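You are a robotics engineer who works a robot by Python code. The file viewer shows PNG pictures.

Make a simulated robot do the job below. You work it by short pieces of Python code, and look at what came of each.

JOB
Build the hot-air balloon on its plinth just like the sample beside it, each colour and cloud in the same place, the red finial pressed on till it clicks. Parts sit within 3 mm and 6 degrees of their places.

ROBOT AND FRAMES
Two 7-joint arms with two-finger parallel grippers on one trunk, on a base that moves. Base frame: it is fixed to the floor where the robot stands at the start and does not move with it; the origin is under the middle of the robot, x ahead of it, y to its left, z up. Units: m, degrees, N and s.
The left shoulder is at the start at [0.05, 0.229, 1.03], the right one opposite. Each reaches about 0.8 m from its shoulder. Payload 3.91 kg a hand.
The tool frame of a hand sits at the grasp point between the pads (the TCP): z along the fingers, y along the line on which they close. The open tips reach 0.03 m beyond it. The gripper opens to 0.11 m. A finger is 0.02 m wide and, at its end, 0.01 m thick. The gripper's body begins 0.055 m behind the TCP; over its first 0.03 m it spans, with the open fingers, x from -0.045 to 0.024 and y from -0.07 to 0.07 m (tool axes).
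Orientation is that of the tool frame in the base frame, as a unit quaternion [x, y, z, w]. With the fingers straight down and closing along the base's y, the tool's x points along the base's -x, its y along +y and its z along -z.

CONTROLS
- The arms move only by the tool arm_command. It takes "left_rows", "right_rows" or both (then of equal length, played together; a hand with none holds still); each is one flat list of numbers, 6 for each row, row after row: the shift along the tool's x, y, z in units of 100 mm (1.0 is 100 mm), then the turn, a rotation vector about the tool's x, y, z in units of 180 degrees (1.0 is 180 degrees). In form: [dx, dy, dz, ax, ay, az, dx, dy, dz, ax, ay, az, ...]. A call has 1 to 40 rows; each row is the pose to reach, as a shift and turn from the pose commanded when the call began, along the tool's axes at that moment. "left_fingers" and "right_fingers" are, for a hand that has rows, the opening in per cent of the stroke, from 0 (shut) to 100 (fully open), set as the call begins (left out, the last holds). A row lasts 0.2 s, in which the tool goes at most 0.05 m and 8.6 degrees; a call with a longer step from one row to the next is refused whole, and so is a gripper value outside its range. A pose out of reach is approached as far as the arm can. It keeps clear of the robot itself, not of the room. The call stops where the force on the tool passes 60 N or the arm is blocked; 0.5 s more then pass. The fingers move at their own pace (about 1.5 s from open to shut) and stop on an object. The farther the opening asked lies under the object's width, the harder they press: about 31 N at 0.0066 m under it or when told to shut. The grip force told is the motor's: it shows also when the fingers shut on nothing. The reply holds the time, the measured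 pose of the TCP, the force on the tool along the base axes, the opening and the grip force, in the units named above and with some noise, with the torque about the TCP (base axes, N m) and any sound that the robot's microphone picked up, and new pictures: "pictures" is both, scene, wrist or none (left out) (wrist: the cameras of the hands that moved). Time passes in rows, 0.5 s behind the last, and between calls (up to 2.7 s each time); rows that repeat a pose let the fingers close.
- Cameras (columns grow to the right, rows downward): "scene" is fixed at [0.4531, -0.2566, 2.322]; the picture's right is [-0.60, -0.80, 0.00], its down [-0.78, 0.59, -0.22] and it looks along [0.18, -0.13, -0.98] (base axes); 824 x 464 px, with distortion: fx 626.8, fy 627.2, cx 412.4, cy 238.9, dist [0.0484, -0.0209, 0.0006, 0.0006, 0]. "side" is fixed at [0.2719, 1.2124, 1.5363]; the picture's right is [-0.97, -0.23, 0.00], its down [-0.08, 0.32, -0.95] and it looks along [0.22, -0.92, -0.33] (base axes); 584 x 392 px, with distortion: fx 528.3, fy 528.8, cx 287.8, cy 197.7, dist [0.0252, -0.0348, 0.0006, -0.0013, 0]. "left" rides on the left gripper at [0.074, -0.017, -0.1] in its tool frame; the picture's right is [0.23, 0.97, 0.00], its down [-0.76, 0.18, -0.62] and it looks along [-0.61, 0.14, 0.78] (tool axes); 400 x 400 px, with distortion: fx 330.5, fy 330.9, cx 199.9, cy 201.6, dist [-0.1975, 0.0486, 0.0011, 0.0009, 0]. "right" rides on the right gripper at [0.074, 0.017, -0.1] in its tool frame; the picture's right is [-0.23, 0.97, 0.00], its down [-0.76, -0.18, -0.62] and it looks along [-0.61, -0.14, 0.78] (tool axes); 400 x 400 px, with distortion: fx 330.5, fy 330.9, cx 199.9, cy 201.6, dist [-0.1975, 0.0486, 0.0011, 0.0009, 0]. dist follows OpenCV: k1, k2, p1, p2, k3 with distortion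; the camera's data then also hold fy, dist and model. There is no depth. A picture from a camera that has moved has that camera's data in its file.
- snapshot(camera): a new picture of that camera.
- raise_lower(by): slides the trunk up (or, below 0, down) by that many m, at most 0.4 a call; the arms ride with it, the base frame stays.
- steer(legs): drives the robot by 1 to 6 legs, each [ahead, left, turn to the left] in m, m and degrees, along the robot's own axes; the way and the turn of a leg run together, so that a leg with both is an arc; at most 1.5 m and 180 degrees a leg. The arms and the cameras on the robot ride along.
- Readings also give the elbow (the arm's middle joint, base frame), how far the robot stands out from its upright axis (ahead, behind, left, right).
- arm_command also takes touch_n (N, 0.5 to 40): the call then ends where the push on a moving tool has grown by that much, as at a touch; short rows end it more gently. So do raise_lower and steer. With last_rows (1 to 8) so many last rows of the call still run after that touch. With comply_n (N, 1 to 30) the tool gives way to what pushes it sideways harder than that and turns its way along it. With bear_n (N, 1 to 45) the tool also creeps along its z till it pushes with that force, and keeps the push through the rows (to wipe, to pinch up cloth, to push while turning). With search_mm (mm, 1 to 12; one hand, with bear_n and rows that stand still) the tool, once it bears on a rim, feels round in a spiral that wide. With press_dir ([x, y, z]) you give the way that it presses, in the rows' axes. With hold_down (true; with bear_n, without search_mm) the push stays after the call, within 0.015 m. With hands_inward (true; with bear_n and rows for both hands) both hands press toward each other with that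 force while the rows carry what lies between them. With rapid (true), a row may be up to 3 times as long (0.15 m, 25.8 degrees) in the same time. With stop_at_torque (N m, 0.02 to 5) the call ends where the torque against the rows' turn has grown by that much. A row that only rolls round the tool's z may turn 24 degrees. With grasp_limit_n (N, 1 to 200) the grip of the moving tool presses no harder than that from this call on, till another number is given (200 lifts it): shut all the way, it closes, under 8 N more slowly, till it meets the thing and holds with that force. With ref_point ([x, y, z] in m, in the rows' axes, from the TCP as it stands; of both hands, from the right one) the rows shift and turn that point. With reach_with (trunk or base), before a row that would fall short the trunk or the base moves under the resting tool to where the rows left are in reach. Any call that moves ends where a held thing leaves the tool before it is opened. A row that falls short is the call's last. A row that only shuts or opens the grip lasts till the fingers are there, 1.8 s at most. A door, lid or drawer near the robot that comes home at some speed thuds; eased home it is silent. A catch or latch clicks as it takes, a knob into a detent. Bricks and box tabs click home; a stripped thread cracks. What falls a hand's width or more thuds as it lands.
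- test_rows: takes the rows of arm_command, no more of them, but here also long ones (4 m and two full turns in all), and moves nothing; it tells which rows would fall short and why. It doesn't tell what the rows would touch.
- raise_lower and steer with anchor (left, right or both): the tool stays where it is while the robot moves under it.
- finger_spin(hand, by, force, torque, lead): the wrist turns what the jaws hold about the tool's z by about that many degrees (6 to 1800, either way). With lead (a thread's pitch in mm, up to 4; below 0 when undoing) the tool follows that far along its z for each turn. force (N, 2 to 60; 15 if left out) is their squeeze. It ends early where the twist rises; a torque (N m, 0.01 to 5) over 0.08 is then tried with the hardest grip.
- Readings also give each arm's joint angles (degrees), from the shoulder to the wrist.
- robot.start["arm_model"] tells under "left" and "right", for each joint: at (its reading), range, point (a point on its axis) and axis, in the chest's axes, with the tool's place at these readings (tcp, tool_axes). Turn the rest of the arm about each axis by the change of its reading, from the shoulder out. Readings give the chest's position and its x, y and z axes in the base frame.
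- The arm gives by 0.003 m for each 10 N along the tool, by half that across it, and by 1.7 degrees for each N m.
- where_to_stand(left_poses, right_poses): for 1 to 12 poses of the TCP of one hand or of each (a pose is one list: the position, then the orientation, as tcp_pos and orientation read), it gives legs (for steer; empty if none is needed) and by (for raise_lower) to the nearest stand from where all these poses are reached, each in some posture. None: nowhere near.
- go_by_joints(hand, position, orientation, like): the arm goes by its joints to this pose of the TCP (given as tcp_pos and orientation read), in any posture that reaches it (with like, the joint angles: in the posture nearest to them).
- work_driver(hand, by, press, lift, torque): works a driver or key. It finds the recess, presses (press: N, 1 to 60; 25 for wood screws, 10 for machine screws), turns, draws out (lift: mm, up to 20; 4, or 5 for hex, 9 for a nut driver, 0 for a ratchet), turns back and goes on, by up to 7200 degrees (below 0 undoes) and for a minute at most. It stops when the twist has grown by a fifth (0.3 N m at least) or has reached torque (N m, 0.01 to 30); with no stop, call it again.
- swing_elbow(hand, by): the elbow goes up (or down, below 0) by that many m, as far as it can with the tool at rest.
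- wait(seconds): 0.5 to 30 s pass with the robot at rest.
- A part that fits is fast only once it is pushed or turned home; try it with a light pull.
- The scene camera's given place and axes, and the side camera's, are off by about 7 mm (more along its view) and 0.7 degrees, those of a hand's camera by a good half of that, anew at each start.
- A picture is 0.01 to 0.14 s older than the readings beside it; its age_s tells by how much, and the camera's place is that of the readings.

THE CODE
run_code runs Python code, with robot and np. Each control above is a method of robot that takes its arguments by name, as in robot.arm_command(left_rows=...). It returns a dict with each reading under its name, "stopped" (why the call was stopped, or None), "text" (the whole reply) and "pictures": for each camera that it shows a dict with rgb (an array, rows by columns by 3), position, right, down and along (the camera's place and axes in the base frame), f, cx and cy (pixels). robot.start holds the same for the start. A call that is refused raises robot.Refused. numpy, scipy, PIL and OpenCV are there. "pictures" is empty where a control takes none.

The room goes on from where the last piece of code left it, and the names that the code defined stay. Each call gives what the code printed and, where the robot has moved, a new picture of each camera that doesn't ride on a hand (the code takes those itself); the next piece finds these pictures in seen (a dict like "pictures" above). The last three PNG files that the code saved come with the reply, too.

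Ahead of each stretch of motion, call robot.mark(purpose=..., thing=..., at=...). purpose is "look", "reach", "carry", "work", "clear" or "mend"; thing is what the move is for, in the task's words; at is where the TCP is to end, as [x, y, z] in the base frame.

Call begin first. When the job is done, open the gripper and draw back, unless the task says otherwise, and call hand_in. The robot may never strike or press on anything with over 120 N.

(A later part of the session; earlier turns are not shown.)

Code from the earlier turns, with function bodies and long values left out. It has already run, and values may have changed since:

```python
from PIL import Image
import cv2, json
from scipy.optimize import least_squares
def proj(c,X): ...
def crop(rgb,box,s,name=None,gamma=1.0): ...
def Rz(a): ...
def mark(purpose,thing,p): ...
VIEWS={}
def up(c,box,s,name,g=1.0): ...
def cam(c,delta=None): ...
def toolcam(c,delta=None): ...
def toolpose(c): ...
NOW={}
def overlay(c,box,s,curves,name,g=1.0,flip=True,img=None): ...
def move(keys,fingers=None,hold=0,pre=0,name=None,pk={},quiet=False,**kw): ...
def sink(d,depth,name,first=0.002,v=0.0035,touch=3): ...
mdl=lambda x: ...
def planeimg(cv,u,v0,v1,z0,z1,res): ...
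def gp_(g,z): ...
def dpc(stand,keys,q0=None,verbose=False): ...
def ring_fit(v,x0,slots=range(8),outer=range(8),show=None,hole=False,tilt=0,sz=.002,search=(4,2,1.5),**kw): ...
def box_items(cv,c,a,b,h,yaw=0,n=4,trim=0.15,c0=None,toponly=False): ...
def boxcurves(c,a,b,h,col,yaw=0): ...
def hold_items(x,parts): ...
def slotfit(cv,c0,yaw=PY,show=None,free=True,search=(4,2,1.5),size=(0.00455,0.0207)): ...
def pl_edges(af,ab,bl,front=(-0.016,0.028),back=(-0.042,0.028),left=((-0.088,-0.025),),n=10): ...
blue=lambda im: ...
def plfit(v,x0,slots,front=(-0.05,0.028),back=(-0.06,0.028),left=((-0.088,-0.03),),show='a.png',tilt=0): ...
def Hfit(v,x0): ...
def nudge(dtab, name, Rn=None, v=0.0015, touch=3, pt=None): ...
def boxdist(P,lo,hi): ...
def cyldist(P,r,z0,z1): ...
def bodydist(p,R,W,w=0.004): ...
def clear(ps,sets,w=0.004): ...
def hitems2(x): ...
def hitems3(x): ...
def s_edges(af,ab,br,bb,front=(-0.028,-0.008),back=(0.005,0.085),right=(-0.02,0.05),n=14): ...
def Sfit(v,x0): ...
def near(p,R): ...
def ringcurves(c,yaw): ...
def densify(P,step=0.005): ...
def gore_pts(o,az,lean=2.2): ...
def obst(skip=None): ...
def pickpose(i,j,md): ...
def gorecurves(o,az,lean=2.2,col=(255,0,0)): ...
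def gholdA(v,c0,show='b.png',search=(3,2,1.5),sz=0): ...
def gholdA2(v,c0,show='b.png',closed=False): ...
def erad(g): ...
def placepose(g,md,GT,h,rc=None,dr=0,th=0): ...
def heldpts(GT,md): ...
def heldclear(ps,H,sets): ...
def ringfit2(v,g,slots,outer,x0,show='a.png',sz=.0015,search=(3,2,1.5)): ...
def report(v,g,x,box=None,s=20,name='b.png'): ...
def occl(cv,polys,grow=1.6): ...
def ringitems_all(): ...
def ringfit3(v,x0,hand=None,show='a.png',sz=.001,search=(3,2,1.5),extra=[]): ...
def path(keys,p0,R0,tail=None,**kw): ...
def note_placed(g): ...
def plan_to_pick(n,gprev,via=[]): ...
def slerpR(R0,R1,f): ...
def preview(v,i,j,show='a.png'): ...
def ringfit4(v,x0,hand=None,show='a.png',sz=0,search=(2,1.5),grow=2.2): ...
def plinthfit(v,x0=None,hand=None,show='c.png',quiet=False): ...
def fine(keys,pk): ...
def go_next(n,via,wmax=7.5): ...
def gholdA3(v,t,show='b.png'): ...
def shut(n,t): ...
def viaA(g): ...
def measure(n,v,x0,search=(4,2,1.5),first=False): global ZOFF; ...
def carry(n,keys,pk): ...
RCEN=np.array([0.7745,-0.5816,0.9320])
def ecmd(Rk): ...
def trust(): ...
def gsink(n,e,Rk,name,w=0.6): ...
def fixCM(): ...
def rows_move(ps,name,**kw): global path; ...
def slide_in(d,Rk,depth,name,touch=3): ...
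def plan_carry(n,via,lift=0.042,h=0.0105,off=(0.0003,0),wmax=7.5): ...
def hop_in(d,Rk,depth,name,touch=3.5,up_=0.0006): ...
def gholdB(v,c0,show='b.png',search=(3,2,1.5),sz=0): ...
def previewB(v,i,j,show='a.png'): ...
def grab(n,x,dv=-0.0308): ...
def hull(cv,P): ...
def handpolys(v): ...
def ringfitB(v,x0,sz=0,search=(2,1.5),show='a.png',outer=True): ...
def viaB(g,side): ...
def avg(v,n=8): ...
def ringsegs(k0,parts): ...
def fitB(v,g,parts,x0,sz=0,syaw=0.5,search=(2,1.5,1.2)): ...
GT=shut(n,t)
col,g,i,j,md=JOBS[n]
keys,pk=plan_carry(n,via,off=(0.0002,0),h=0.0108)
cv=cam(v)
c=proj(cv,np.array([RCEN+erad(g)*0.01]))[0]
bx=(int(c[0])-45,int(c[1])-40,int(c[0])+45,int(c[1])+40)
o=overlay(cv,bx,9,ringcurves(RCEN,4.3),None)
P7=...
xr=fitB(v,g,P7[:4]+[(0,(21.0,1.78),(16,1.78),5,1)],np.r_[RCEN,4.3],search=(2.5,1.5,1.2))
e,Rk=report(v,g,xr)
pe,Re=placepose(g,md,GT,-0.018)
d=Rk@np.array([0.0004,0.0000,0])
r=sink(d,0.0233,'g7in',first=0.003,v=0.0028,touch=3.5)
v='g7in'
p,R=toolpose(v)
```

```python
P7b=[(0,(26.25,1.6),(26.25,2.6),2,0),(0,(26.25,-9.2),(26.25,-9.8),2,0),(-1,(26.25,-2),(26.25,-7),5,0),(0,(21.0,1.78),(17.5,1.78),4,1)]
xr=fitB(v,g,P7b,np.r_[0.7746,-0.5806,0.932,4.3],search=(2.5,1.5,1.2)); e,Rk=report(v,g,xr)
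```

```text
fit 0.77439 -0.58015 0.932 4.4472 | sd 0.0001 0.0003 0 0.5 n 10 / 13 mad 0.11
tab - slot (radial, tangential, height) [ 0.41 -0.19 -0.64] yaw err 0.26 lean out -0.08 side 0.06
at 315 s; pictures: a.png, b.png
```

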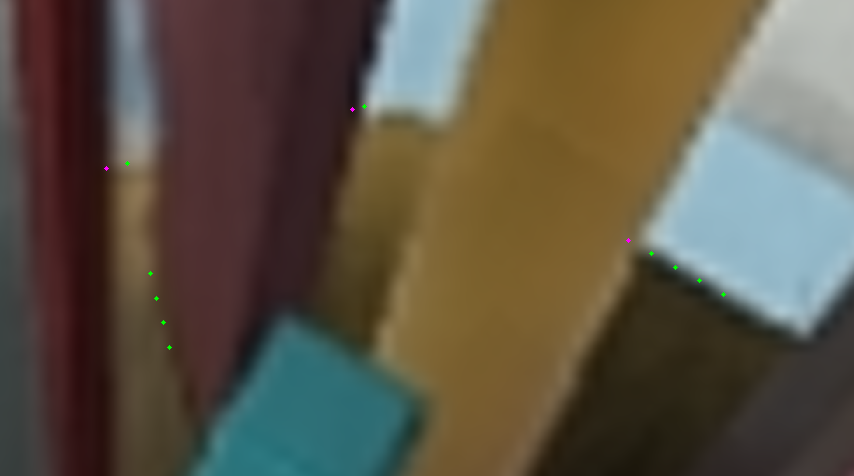

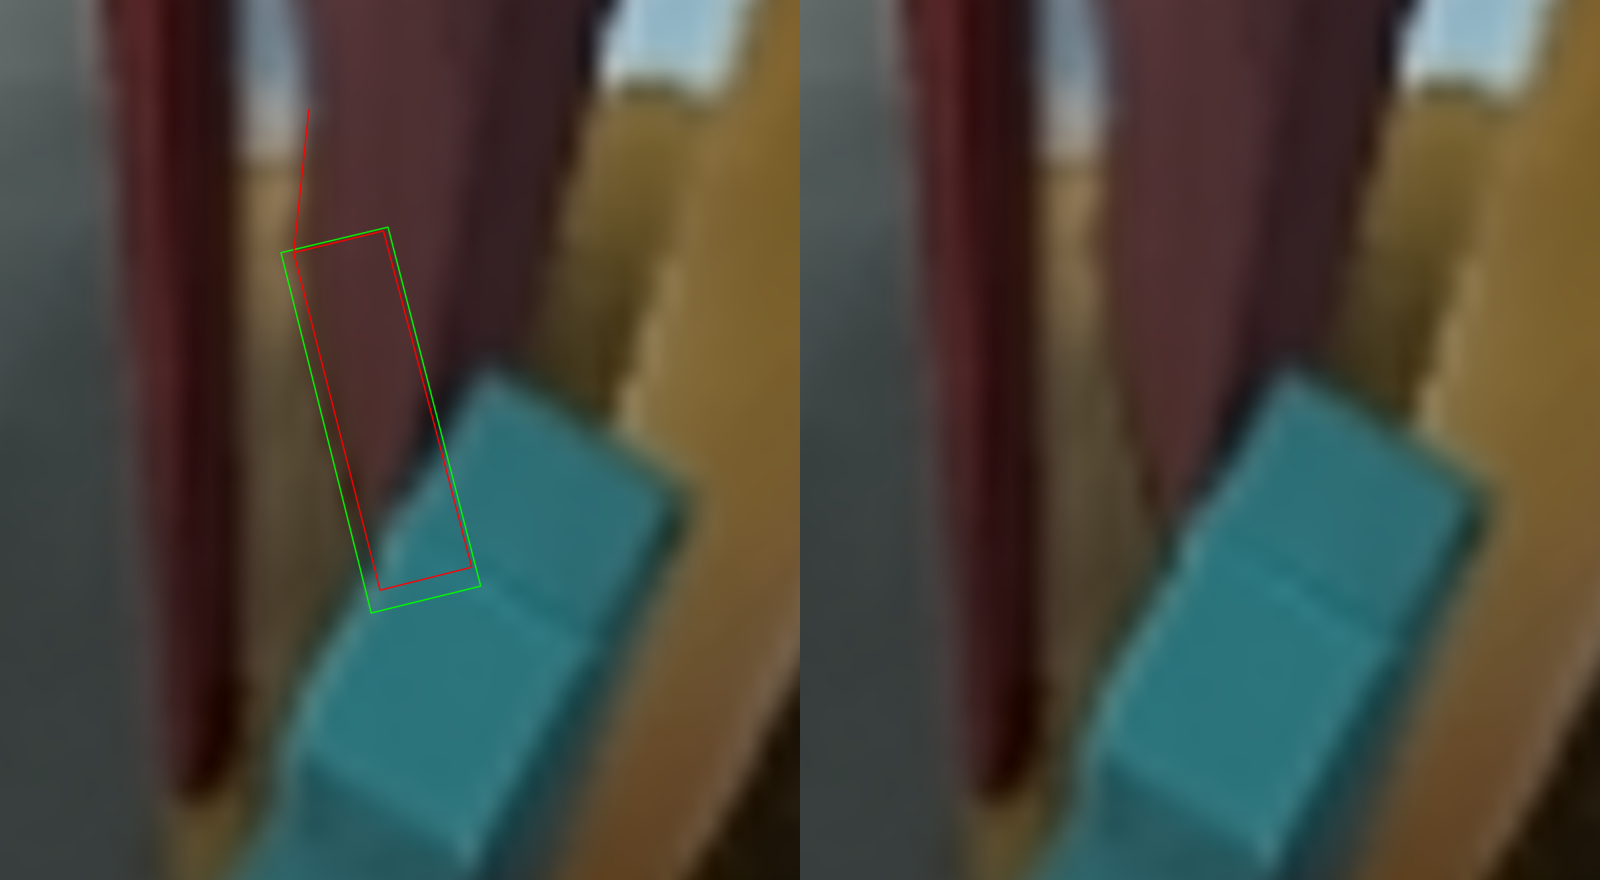

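```python
r=hop_in([-0.0005,0.0],Rk,0.0175,'g7in2',touch=3.5,up_=0.0006)
if r['stopped']: fixCM()
v='g7in2'; avg(v)
p,R=toolpose(v); print('tab height',((p+R@GT)[2]-0.932)*1000, ecmd(Rk)*1000)
up(cam(v),(60,0,330,300),3,'a.png')
```

```text
13 rows t 316.7 now [ 0.8028 -0.5481  1.0558] [229.69  -0.    -0.22] miss mm [ 0.6 -0.5 17.2] deg [-0.16 -0.08 -0.02]
   F [0.9 0.3 0.5] M [0.02 0.02 0.01] w 0.002 gf 31.2 q [54.0, 127.2, -81.9, 84.3, 114.0, -71.7, -52.3] elb [ 0.52 -0.52  1.33] ch 1.2299
    ["stopped in row 7 (right hand): the force on the tool changed by as much as was asked; the commanded pose now lies on the row's line, as far along as the tool got"]
tab height -0.9506635981743061 [ 0.2317  0.0305 -1.8069]
at 317 s; pictures: scene, side, a.png
```

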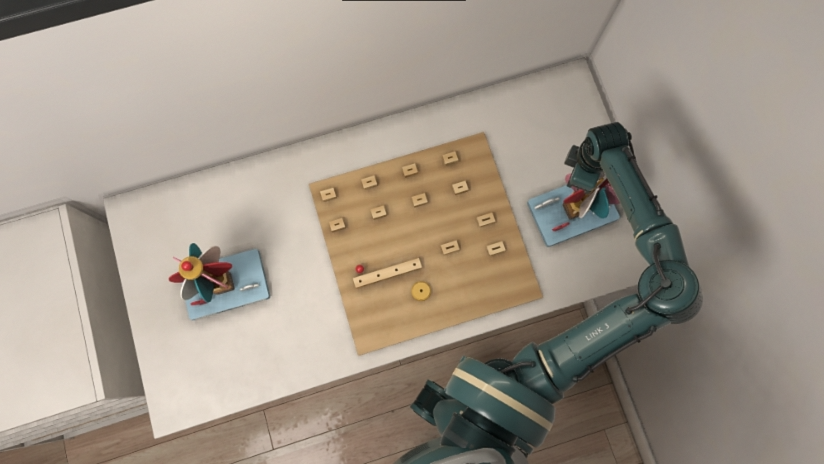

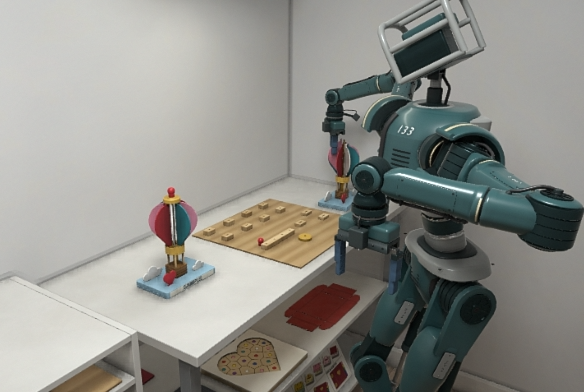

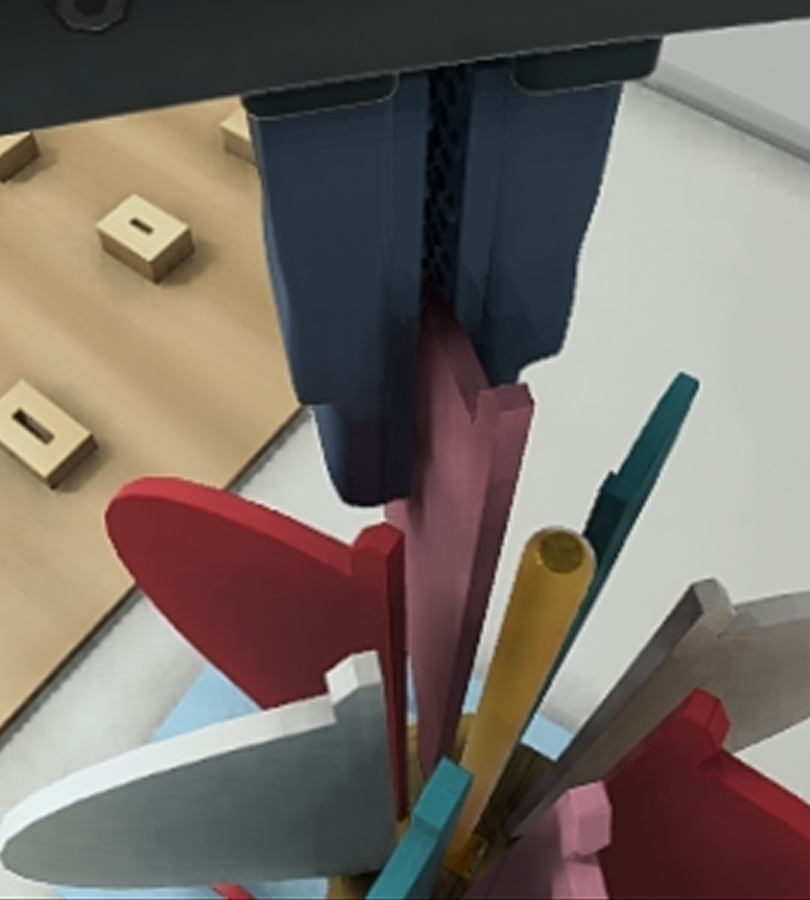

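```python
xr=fitB(v,g,P7b,np.r_[0.7746,-0.5806,0.932,4.3],search=(2.5,1.5,1.2)); e,Rk=report(v,g,xr)
A=np.asarray(VIEWS['g7in']['rgb'],np.float32); B=np.asarray(VIEWS['g7in2']['rgb'],np.float32)
def shift_between(A,B,box):
    a=A[box[1]:box[3],box[0]:box[2]].mean(2); b=B.mean(2)
    from scipy.ndimage import map_coordinates as mc
    Y,X=np.mgrid[box[1]:box[3],box[0]:box[2]]
    f=lambda s:(mc(b,[Y+s[1],X+s[0]],order=3)*s[2]-a).ravel()
    return least_squares(f,[0.1,0.1,1],diff_step=None,x_scale=[1,1,0.1]).x
for nm,bx in dict(mast=(125,100,160,128),whitepin=(198,55,228,88),redpin=(192,105,220,130),teal=(170,15,200,50),ringedge=(130,40,158,62),holder=(255,195,305,245),pinkpin=(148,150,178,178),ring0=(168,52,182,70)).items():
    print(nm,np.round(shift_between(A,B,bx),2))
bx=(140,0,215,85)
Image.fromarray(np.hstack([crop(A,bx,10)[::-1,::-1],crop(B,bx,10)[::-1,::-1]]).astype(np.uint8)).save('c.png')
```

```text
fit 0.77482 -0.5812 0.932 4.4106 | sd 0.0001 0.0003 0 0.5 n 11 / 13 mad 0.11
tab - slot (radial, tangential, height) [ 0.26 -0.33 -0.95] yaw err 0.28 lean out -0.01 side 0.22
mast [0.4  0.29 1.07]
whitepin [0.56 0.31 1.02]
redpin [0.34 0.18 1.01]
teal [0.49 0.3  1.01]
ringedge [0.19 0.32 1.03]
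holder [0.13 0.24 1.01]
pinkpin [0.   0.02 1.01]
ring0 [0.27 0.01 1.07]
at 317 s; pictures: a.png, b.png, c.png
```

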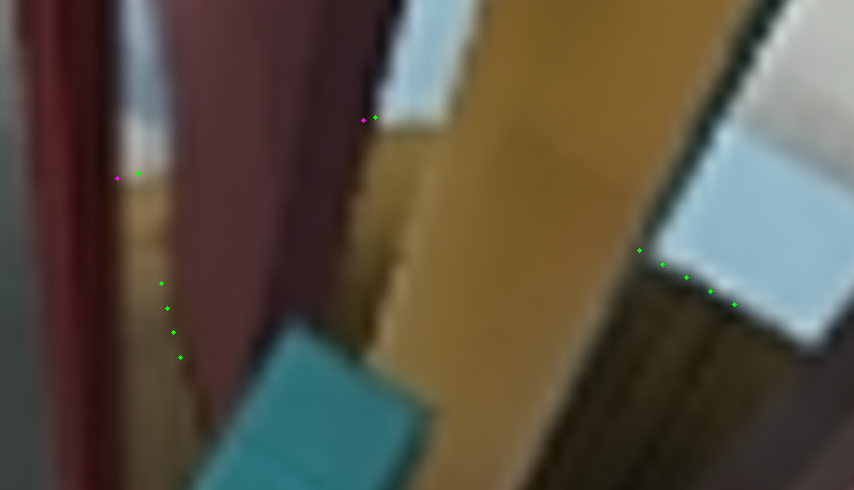

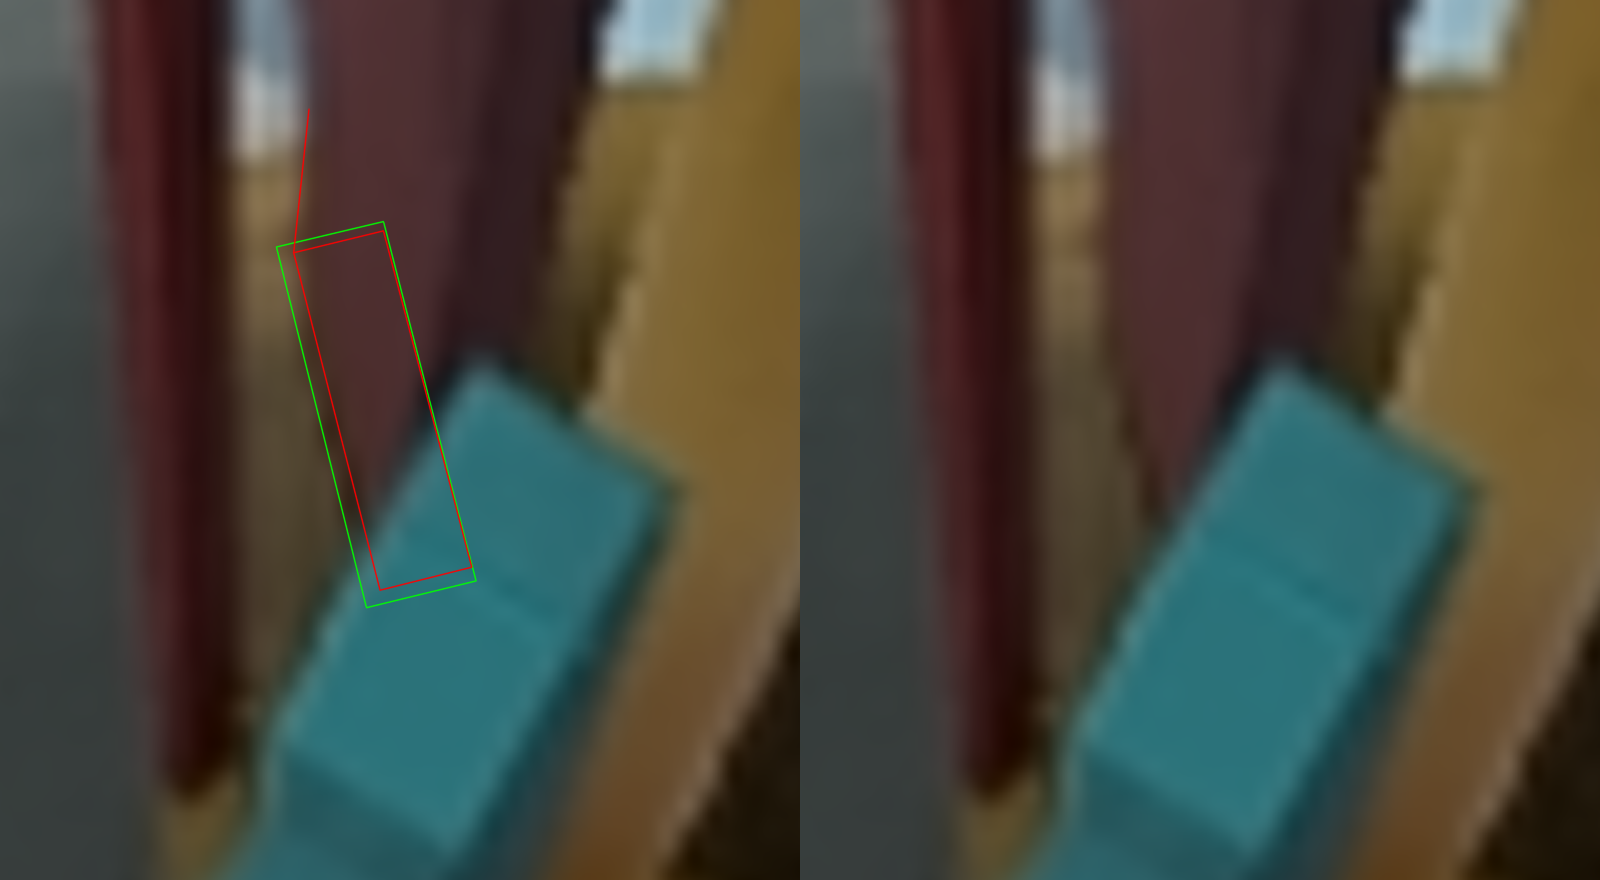

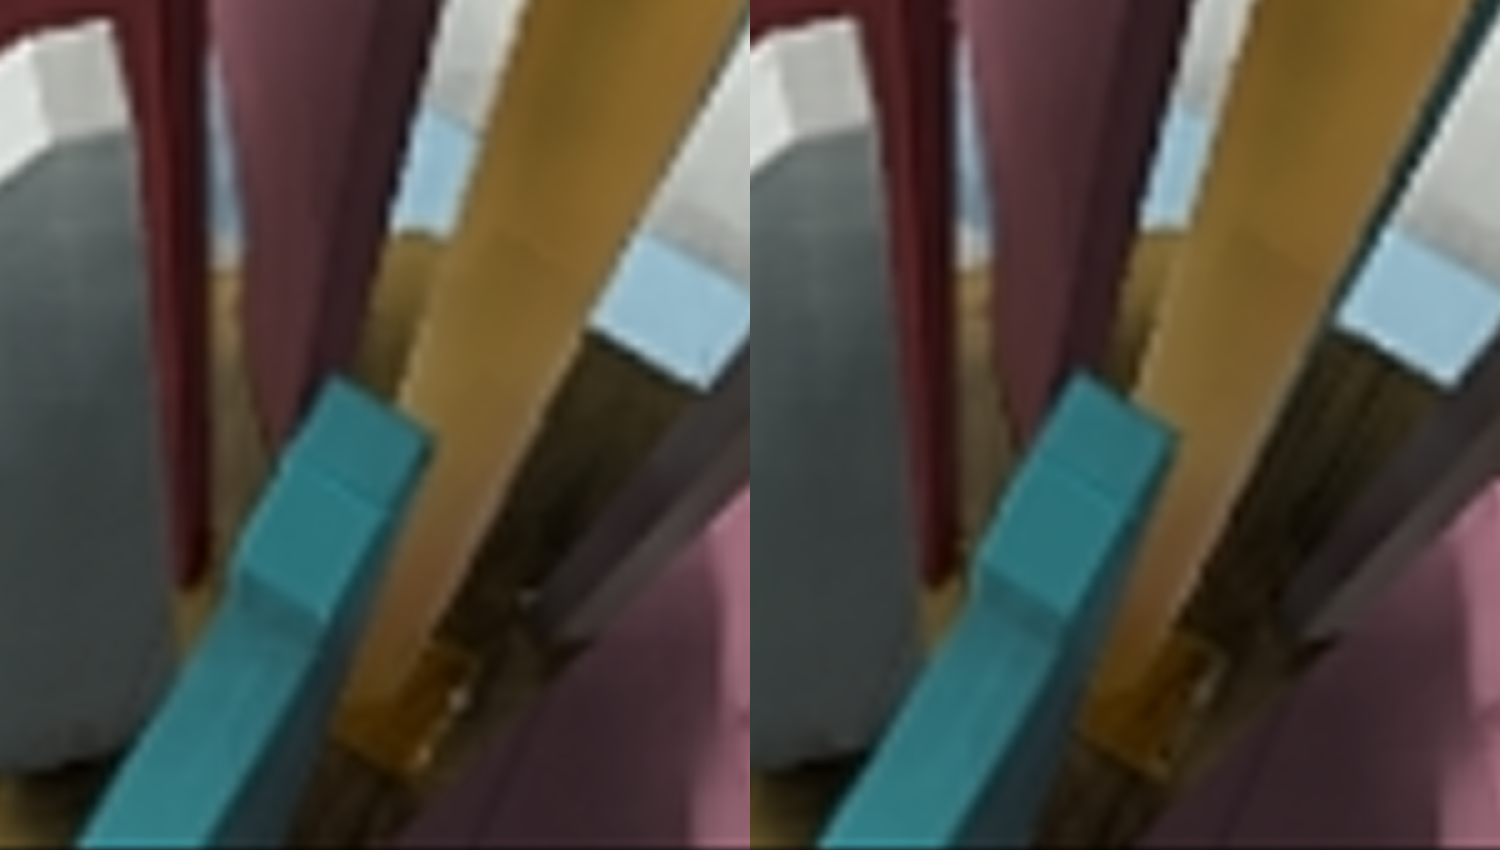

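```python
r=hop_in([-0.0003,0.00045],Rk,0.0172,'g7in3',touch=3.5,up_=0.0008)
if r['stopped']: fixCM()
v='g7in3'; avg(v)
p,R=toolpose(v); print('tab height',((p+R@GT)[2]-0.932)*1000, ecmd(Rk)*1000)
up(cam(v),(60,0,330,300),3,'c.png')
if (p+R@GT)[2]>0.927:
    xr=fitB(v,g,P7b,np.r_[0.7746,-0.5806,0.932,4.3],search=(2.5,1.5,1.2)); e,Rk=report(v,g,xr)
```

```text
13 rows t 318.6 now [ 0.8023 -0.5485  1.0563] [229.67  -0.07  -0.18] miss mm [ 0.  -0.5 17.7] deg [ 0.08 -0.01 -0.02]
   F [ 0.1 -0.1  0.6] M [-0.01  0.01  0.01] w 0.002 gf 30.9 q [54.1, 127.4, -82.0, 84.6, 114.0, -71.6, -52.2] elb [ 0.52 -0.52  1.33] ch 1.2299
    ["stopped in row 7 (right hand): the force on the tool changed by as much as was asked; the commanded pose now lies on the row's line, as far along as the tool got"]
tab height -0.504646532422881 [-0.0684  0.4896 -1.3268]
fit 0.77508 -0.58051 0.932 2.9433 | sd 9e-05 0.0002 0 0.5 n 10 / 13 mad 0.06
tab - slot (radial, tangential, height) [-0.92  0.07 -0.5 ] yaw err 1.73 lean out -0.08 side 0.18
at 319 s; pictures: scene, side, c.png, a.png, b.png
```

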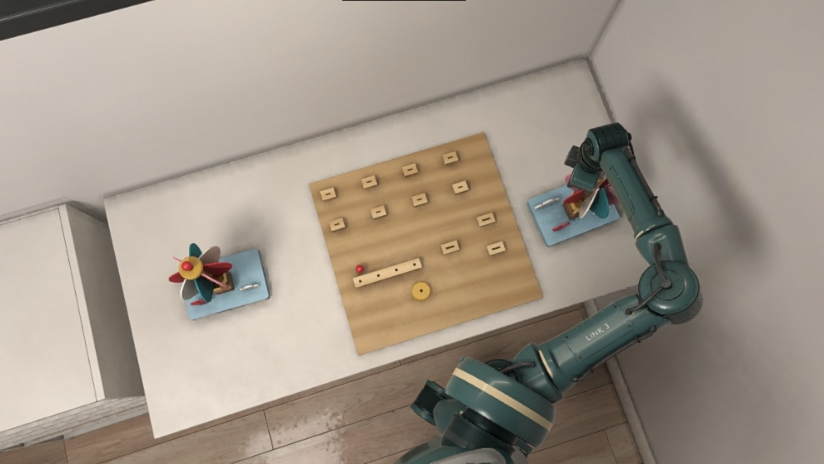

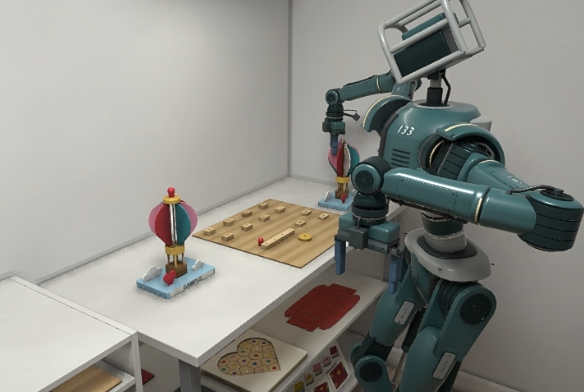

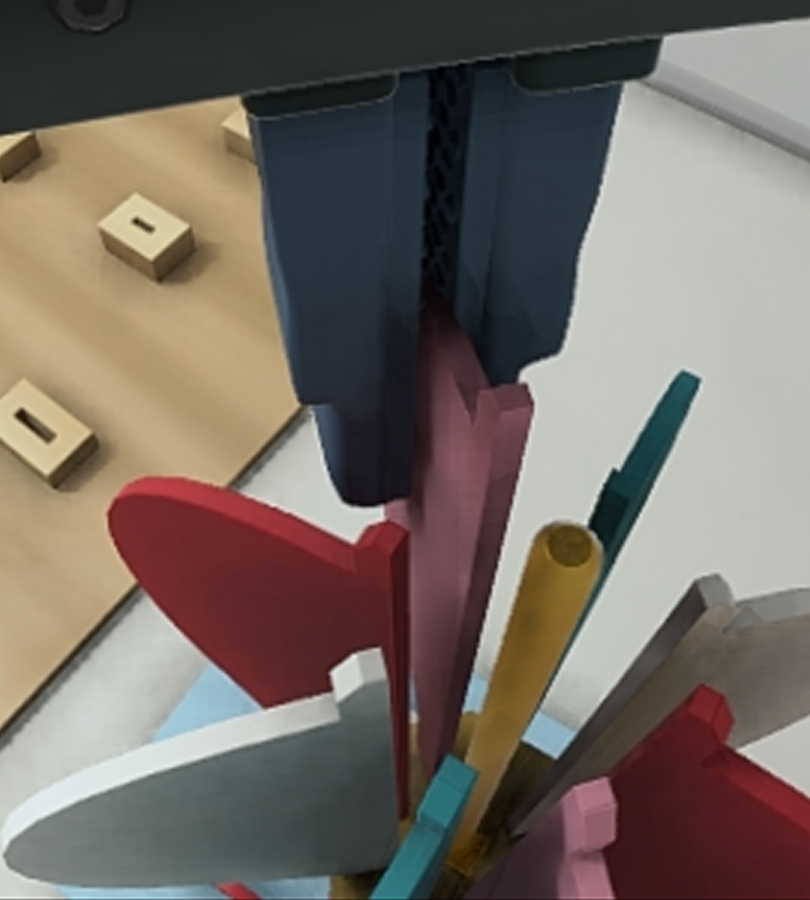

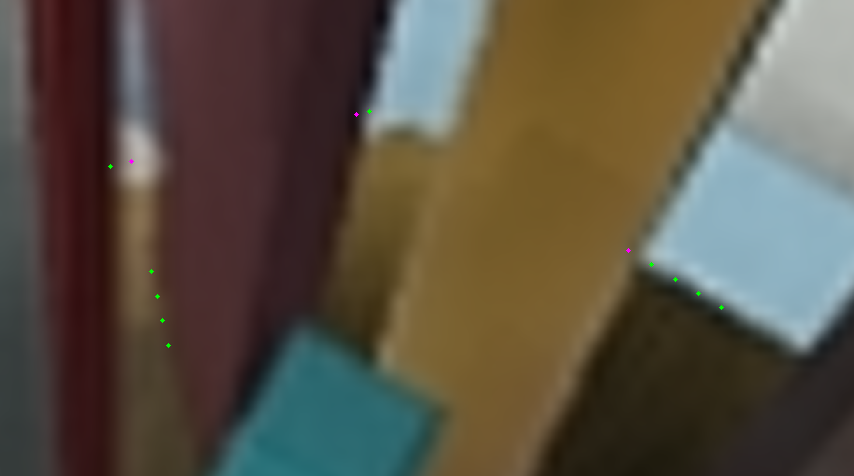

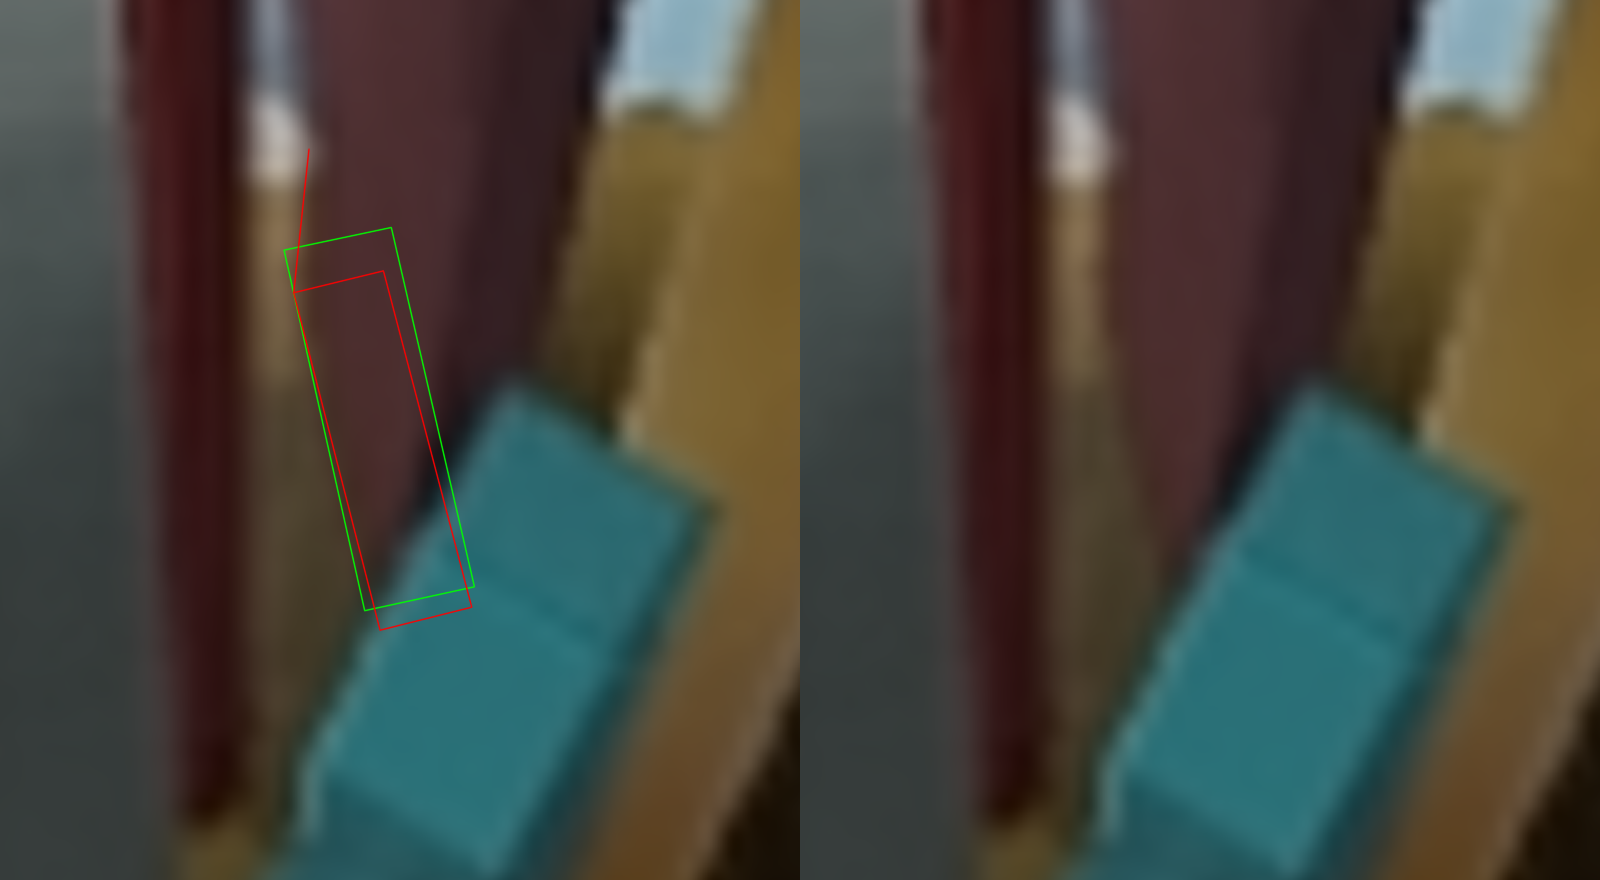

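```python
vs=['g7hov','g7in','g7in2','g7in3']
ims=[np.asarray(VIEWS[k]['rgb'],np.float32) for k in vs]
bx=(152,28,192,72)
row=[np.clip((crop(a,bx,11)[::-1,::-1]/255.)**0.6*300,0,255) for a in ims]
Image.fromarray(np.hstack(row).astype(np.uint8)).save('c.png')
for k,a in zip(vs[2:],ims[2:]):
    print(k)
    for nm,b in dict(mast=(125,100,160,128),whitepin=(198,55,228,88),redpin=(192,105,220,130),teal=(170,15,200,50),ringedge=(139,42,148,58),holder=(255,195,305,245),pinkpin=(148,150,178,178),redbase=(192,20,200,32)).items():
        print('  ',nm,np.round(shift_between(ims[1],a,b),2))
# tab edge profile
from scipy.ndimage import map_coordinates as mc
tc=toolcam('right') if False else None
for k,a in zip(vs,ims):
    p,R=toolpose(k); cv=cam(k)
    ys=np.arange(-0.004,0.0001,0.00025); out=[]
    for y in ys:
        X=np.array([[x_,0,0] for x_ in np.linspace(-0.003,0.002,12)])+GT+[0,0,0]; X[:,1]=-y
        q=proj(cv,X@R.T+p); out.append([mc(a[...,c],[q[:,1],q[:,0]],order=3).mean() for c in range(3)])
    out=np.array(out); print(k,'R',np.round(out[:,0]).astype(int),'\n      G',np.round(out[:,1]).astype(int),'\n      B',np.round(out[:,2]).astype(int))
print(-ys*1000)
```

```text
g7in2
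   mast [0.4  0.29 1.07]
   whitepin [0.56 0.31 1.02]
   redpin [0.34 0.18 1.01]
   teal [0.49 0.3  1.01]
   ringedge [0.29 0.22 1.02]
   holder [0.13 0.24 1.01]
   pinkpin [0.   0.02 1.01]
   redbase [0.37 0.04 0.98]
g7in3
   mast [-0.04  1.02  1.05]
   whitepin [-0.74  0.98  1.04]
   redpin [-0.25  0.55  1.05]
   teal [-0.3   0.17  1.04]
   ringedge [0.06 0.4  1.05]
   holder [-0.18  0.56  1.04]
   pinkpin [0.03 0.   1.04]
   redbase [-0.18  0.15  1.04]
g7hov R [88 91 92 92 92 90 83 72 60 54 57 63 68 69 68 67 67] 
      G [73 77 78 79 79 77 69 57 43 36 37 42 46 47 47 48 50] 
      B [52 54 54 54 54 52 46 35 25 22 26 35 42 46 47 49 52]
g7in R [78 83 85 86 86 86 86 83 77 71 69 70 74 76 77 76 75] 
      G [62 69 72 73 73 73 72 68 61 52 47 46 47 48 48 47 47] 
      B [47 51 52 52 52 52 51 49 43 38 35 37 41 44 45 46 46]
g7in2 R [79 83 84 83 83 83 83 79 72 66 65 68 72 74 73 73 72] 
      G [65 69 71 71 70 70 70 65 56 47 43 44 46 47 47 46 47] 
      B [48 51 51 50 49 50 49 46 39 33 32 36 41 44 45 46 47]
g7in3 R [69 74 77 79 79 78 79 79 77 75 71 70 70 71 72 73 72] 
      G [50 57 62 65 66 66 66 65 63 58 52 48 45 45 45 45 45] 
      B [39 43 46 47 47 47 47 47 46 44 40 39 39 41 43 44 44]
[ 4.    3.75  3.5   3.25  3.    2.75  2.5   2.25  2.    1.75  1.5   1.25  1.    0.75  0.5   0.25 -0.  ]
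at 319 s; pictures: c.png
```

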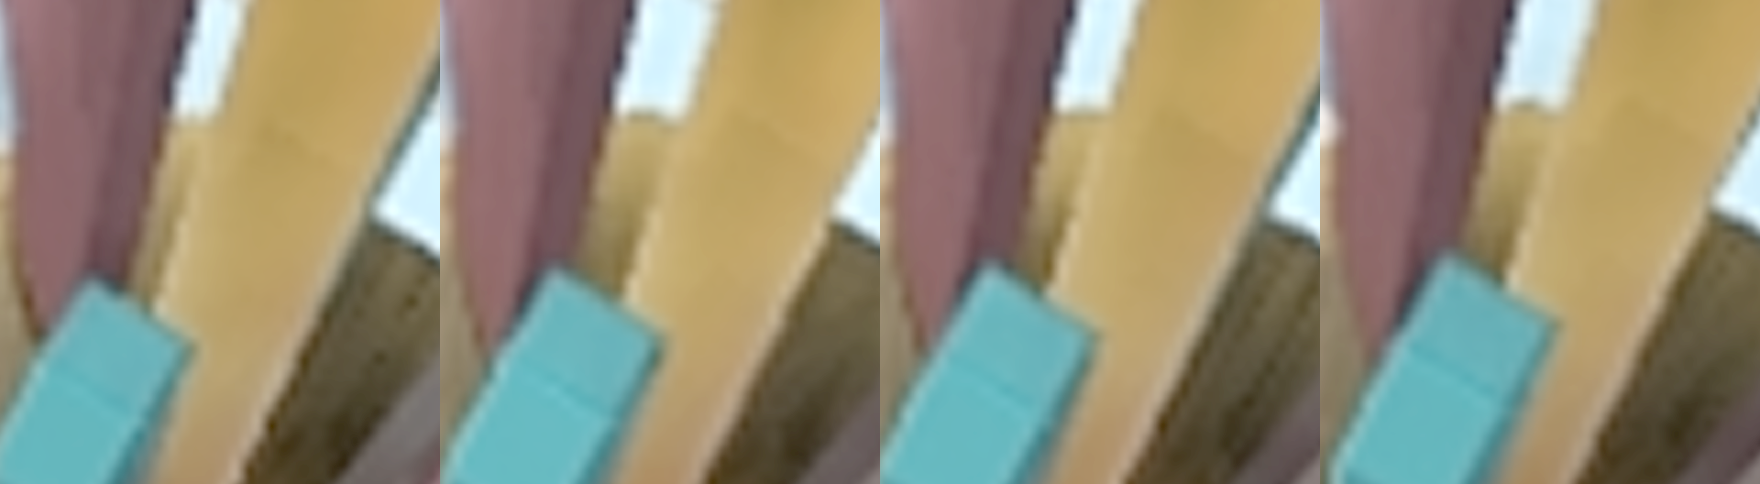

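```python
def edge_off(k,G,a,b,dirn,chanf,span=1.5,m=14):
    # subpixel offset (mm along dirn, tool axes) of the strongest edge near the segment a-b (mm from G)
    p,R=toolpose(k); cv=cam(k); im=chanf(np.asarray(VIEWS[k]['rgb'],np.float32))
    s=np.arange(-span,span+1e-6,0.05); X=np.linspace(a,b,m)
    prof=np.array([mc(im,proj(cv,((X+np.array(dirn)*t)/1000+G)@R.T+p)[:,::-1].T,order=3).mean() for t in s])
    d=np.abs(np.gradient(prof)); i=d.argmax(); w=np.clip(d-0.3*d[i],0,None)*(np.abs(s-s[i])<0.8)
    return round(float((w*s).sum()/w.sum()),2), round(float(prof[-1]-prof[0]),0)
G6=np.array([0.02916,0,0.12532])
lin=lambda im:(im/255)**2.2*1000
for k,G in (('g6hov',G6),('g6mid',G6),('g7hov',GT),('g7in',GT),('g7in2',GT),('g7in3',GT)):
    rg=(lambda im:im[...,0]-im[...,1]); 
    print(k,'bottom',edge_off(k,G,(-4,1.5,0),(1,1.5,0),(0,1,0),rg),edge_off(k,G,(-4,1.5,0),(1,1.5,0),(0,1,0),lambda im:im[...,1] if k[1]=='7' else im[...,0]),
      'outer',edge_off(k,G,(-5.6,1.5,-2),(-5.6,1.5,-8),(0,1,0),lambda im:im[...,1] if k[1]=='7' else im[...,0]),
      'right lo',edge_off(k,G,(5.6,-1.5,-22),(5.6,-1.5,-38),(0,1,0),lambda im:im.mean(2)),
      'right hi',edge_off(k,G,(5.6,-1.5,-62),(5.6,-1.5,-75),(0,1,0),lambda im:im.mean(2)),
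      'right top',edge_off(k,G,(5.6,-1.5,-112),(5.6,-1.5,-128),(0,1,0),lambda im:im.mean(2)),
      'crease',edge_off(k,G,(5.6,1.5,-15),(5.6,1.5,-38),(0,1,0),lambda im:im.mean(2),span=1.0))
```

```text
g6hov bottom (-0.0, 55.0) (0.0, 64.0) outer (-0.0, 59.0) right lo (-0.03, -19.0) right hi (0.08, -148.0) right top (0.16, -146.0) crease (-0.13, 48.0)
g6mid bottom (0.06, 47.0) (0.65, 55.0) outer (0.1, 72.0) right lo (1.17, -10.0) right hi (0.07, -145.0) right top (0.15, -145.0) crease (-0.14, 45.0)
g7hov bottom (0.07, -12.0) (0.74, 40.0) outer (-0.07, 69.0) right lo (-0.13, -15.0) right hi (-0.12, -129.0) right top (-0.2, -140.0) crease (0.69, -9.0)
g7in bottom (0.04, -17.0) (0.42, 30.0) outer (1.35, 37.0) right lo (1.36, -5.0) right hi (-0.13, -134.0) right top (-0.2, -147.0) crease (-0.74, 10.0)
g7in2 bottom (0.05, -16.0) (0.5, 28.0) outer (-0.04, 52.0) right lo (0.74, 19.0) right hi (-0.1, -134.0) right top (-0.2, -147.0) crease (-0.84, -7.0)
g7in3 bottom (-0.07, -14.0) (0.14, 23.0) outer (1.27, 17.0) right lo (1.12, -18.0) right hi (-0.15, -130.0) right top (-0.21, -144.0) crease (-0.23, 17.0)
at 319 s; pictures: none, as the robot has not moved
```

```python
def wiggle_in(pts,Rk,depth,name,touch=5):
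    p,R=NOW['p'],NOW['R']
    ps=[(p+Rk@np.array([a,b,-z])/1000,R) for a,b,z in pts]; a,b,z=pts[-1]
    ps+=[(p+Rk@np.array([a/1000,b/1000,-zz]),R) for zz in np.linspace(z/1000,depth,7)[1:]]
    return rows_move(ps,name,touch_n=touch)
Rk=Rz(49.3)
r=wiggle_in([(0.4,-0.15,0.2),(1.0,-0.2,0.3),(1.2,-0.5,0.4),(0.5,-0.9,0.5),(-0.3,-0.7,0.55),(-0.9,-0.2,0.6),(-0.4,0.4,0.7),(0.3,0.1,0.9),(0.25,-0.15,1.4),(0.25,-0.15,2.4)],Rk,0.0178,'g7in4',touch=5)
if r['stopped']: fixCM()
v='g7in4'; avg(v)
p,R=toolpose(v); print('tab height',((p+R@GT)[2]-0.932)*1000, ecmd(Rk)*1000)
up(cam(v),(60,0,330,300),3,'c.png')
```

```text
16 rows t 321.4 now [ 0.8024 -0.5483  1.0562] [229.67  -0.06  -0.18] miss mm [-0.2  0.1 17.8] deg [-0.01  0.01 -0.  ]
   F [-0.3  0.4  1.4] M [-0.04  0.04 -0.01] w 0.002 gf 30.7 q [54.1, 127.3, -82.0, 84.6, 113.9, -71.7, -52.2] elb [ 0.52 -0.52  1.33] ch 1.2299
    ["stopped in row 12 (right hand): the force on the tool changed by as much as was asked; the commanded pose now lies on the row's line, as far along as the tool got"]
tab height -0.51759613975777 [ 0.1807  0.3725 -1.3478]
at 321 s; pictures: scene, side, c.png
```

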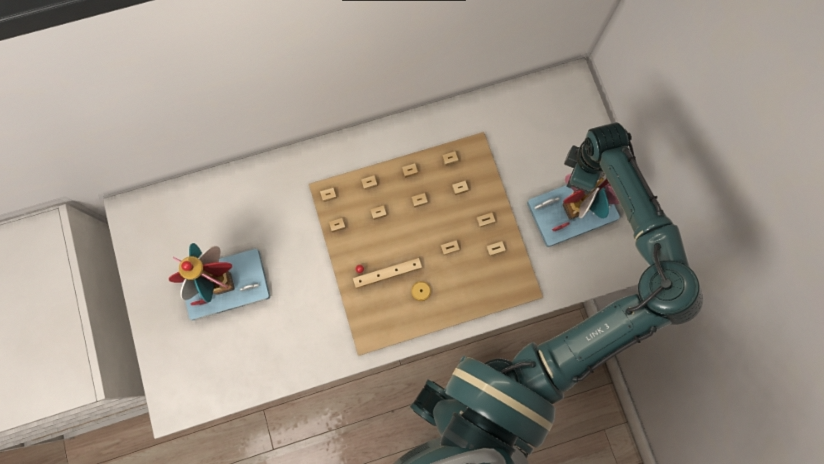

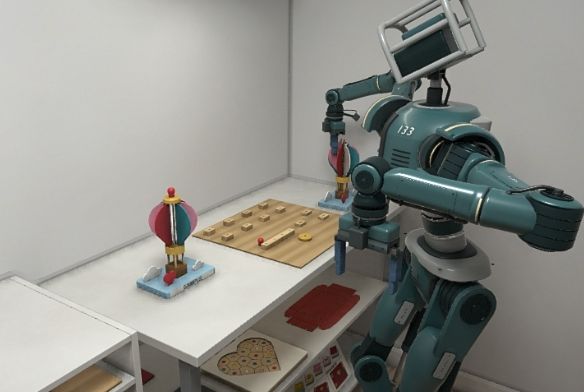

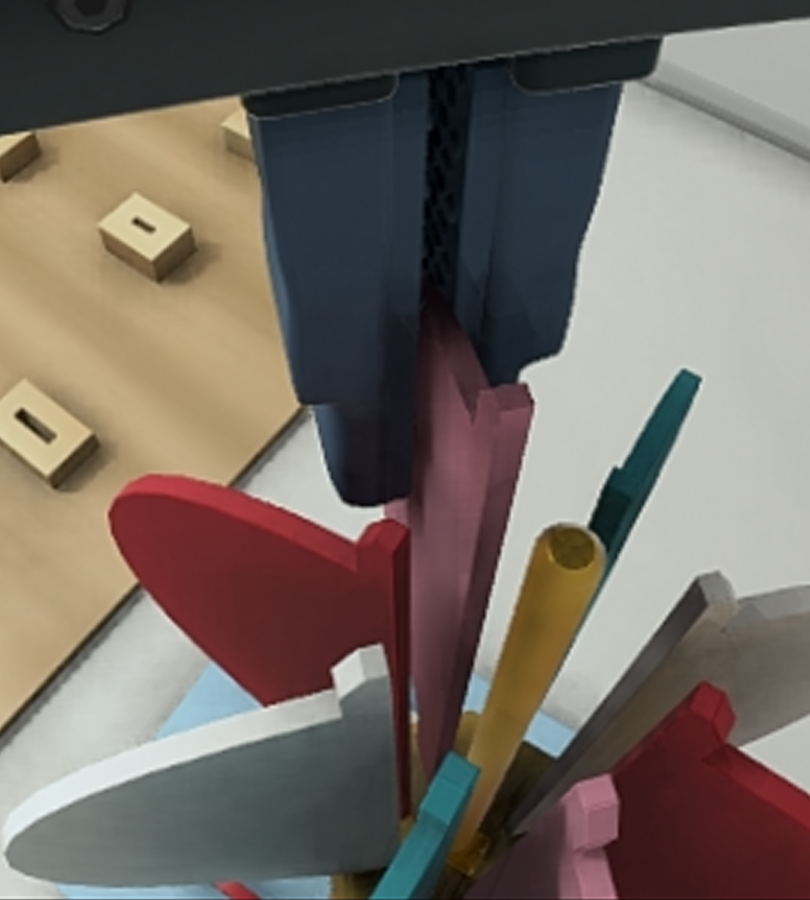

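```python
def ring_rel(k,G,h):
    s2=np.sqrt(.5); out={}
    B=lambda im:im[...,2]; L=lambda im:(im[...,2]/255)**2.2*1000
    # ring coords (radial, tangential) -> tool offset from the tab: x=-(r-17), y=t
    def P(k_,r,t): q=Rz(45*k_)@[r,t,0]; return (-(q[0]-17),q[1],h)
    def Dv(k_): q=Rz(45*k_)@[1,0,0]; return (-q[0],q[1],0)
    for nm,k_,t0,t1 in (('f0L',0,2.4,3.0),('f0R',0,-9.7,-10.2),('f-1',-1,-3.0,-7.0)):
        if k[1]=='6' and nm=='f0R': t0,t1=-9.9,-10.4
        out[nm]=[edge_off(k,G,P(k_,26.25,t0),P(k_,26.25,t1),Dv(k_),f,span=2.0,m=6)[0] for f in (B,L)]
    return out
for k,G,h in (('g6hov',G6,5.0),('g6mid',G6,1.3),('g7hov',GT,4.6),('g7in',GT,-0.6),('g7in2',GT,-0.6),('g7in3',GT,-0.6),('g7in4',GT,-0.6)):
    print(k,ring_rel(k,G,h))
# rectified views on the ring's top plane, tab outline in red
def rectview(k,G,h,S=22):
    p,R=toolpose(k); cv=cam(k); xs=np.arange(-14,12,1/S); ys=np.arange(9,-13,-1/S)
    X,Y=np.meshgrid(xs,ys,indexing='ij'); Q=np.c_[X.ravel(),Y.ravel(),np.full(X.size,h)]/1000+G
    q=proj(cv,Q@R.T+p); a=np.asarray(VIEWS[k]['rgb'],np.float32)
    o=np.stack([mc(a[...,c],[q[:,1],q[:,0]],order=3).reshape(X.shape) for c in range(3)],-1)
    o=np.ascontiguousarray(np.clip((np.clip(o,0,255)/255)**0.6*300,0,255).astype(np.uint8))
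    f=lambda x,y:(int(round((9-y)*S)),int(round((x+14)*S)))
    cv2.rectangle(o,f(-5.6,1.5),f(5.6,-1.5),(255,0,0),1); cv2.line(o,f(-9.25,9),f(-9.25,-10.87),(0,255,0),1); cv2.line(o,f(-9.25,-10.87),f(-9.25+2.13,-13),(0,255,0),1)
    return o
Image.fromarray(np.vstack([np.hstack([rectview('g6mid',G6,1.3),rectview('g7hov',GT,4.6),rectview('g7in',GT,-0.6)]),np.hstack([rectview(k,GT,-0.6) for k in ('g7in2','g7in3','g7in4')])])).save('a.png')
```

```text
g6hov {'f0L': [-0.63, -0.57], 'f0R': [-0.97, -0.94], 'f-1': [0.36, 0.51]}
g6mid {'f0L': [0.64, 0.77], 'f0R': [0.07, 1.5], 'f-1': [0.6, 0.77]}
g7hov {'f0L': [-0.71, -0.81], 'f0R': [0.83, 0.85], 'f-1': [0.37, 0.52]}
g7in {'f0L': [-1.3, -1.24], 'f0R': [-0.99, -0.89], 'f-1': [-0.36, -0.22]}
g7in2 {'f0L': [-0.48, -0.53], 'f0R': [-0.84, -0.81], 'f-1': [-0.27, -0.12]}
g7in3 {'f0L': [-1.41, -1.66], 'f0R': [0.66, 0.58], 'f-1': [0.22, 0.37]}
g7in4 {'f0L': [-1.42, -1.67], 'f0R': [0.96, 0.89], 'f-1': [0.42, 0.59]}
at 321 s; pictures: a.png
```

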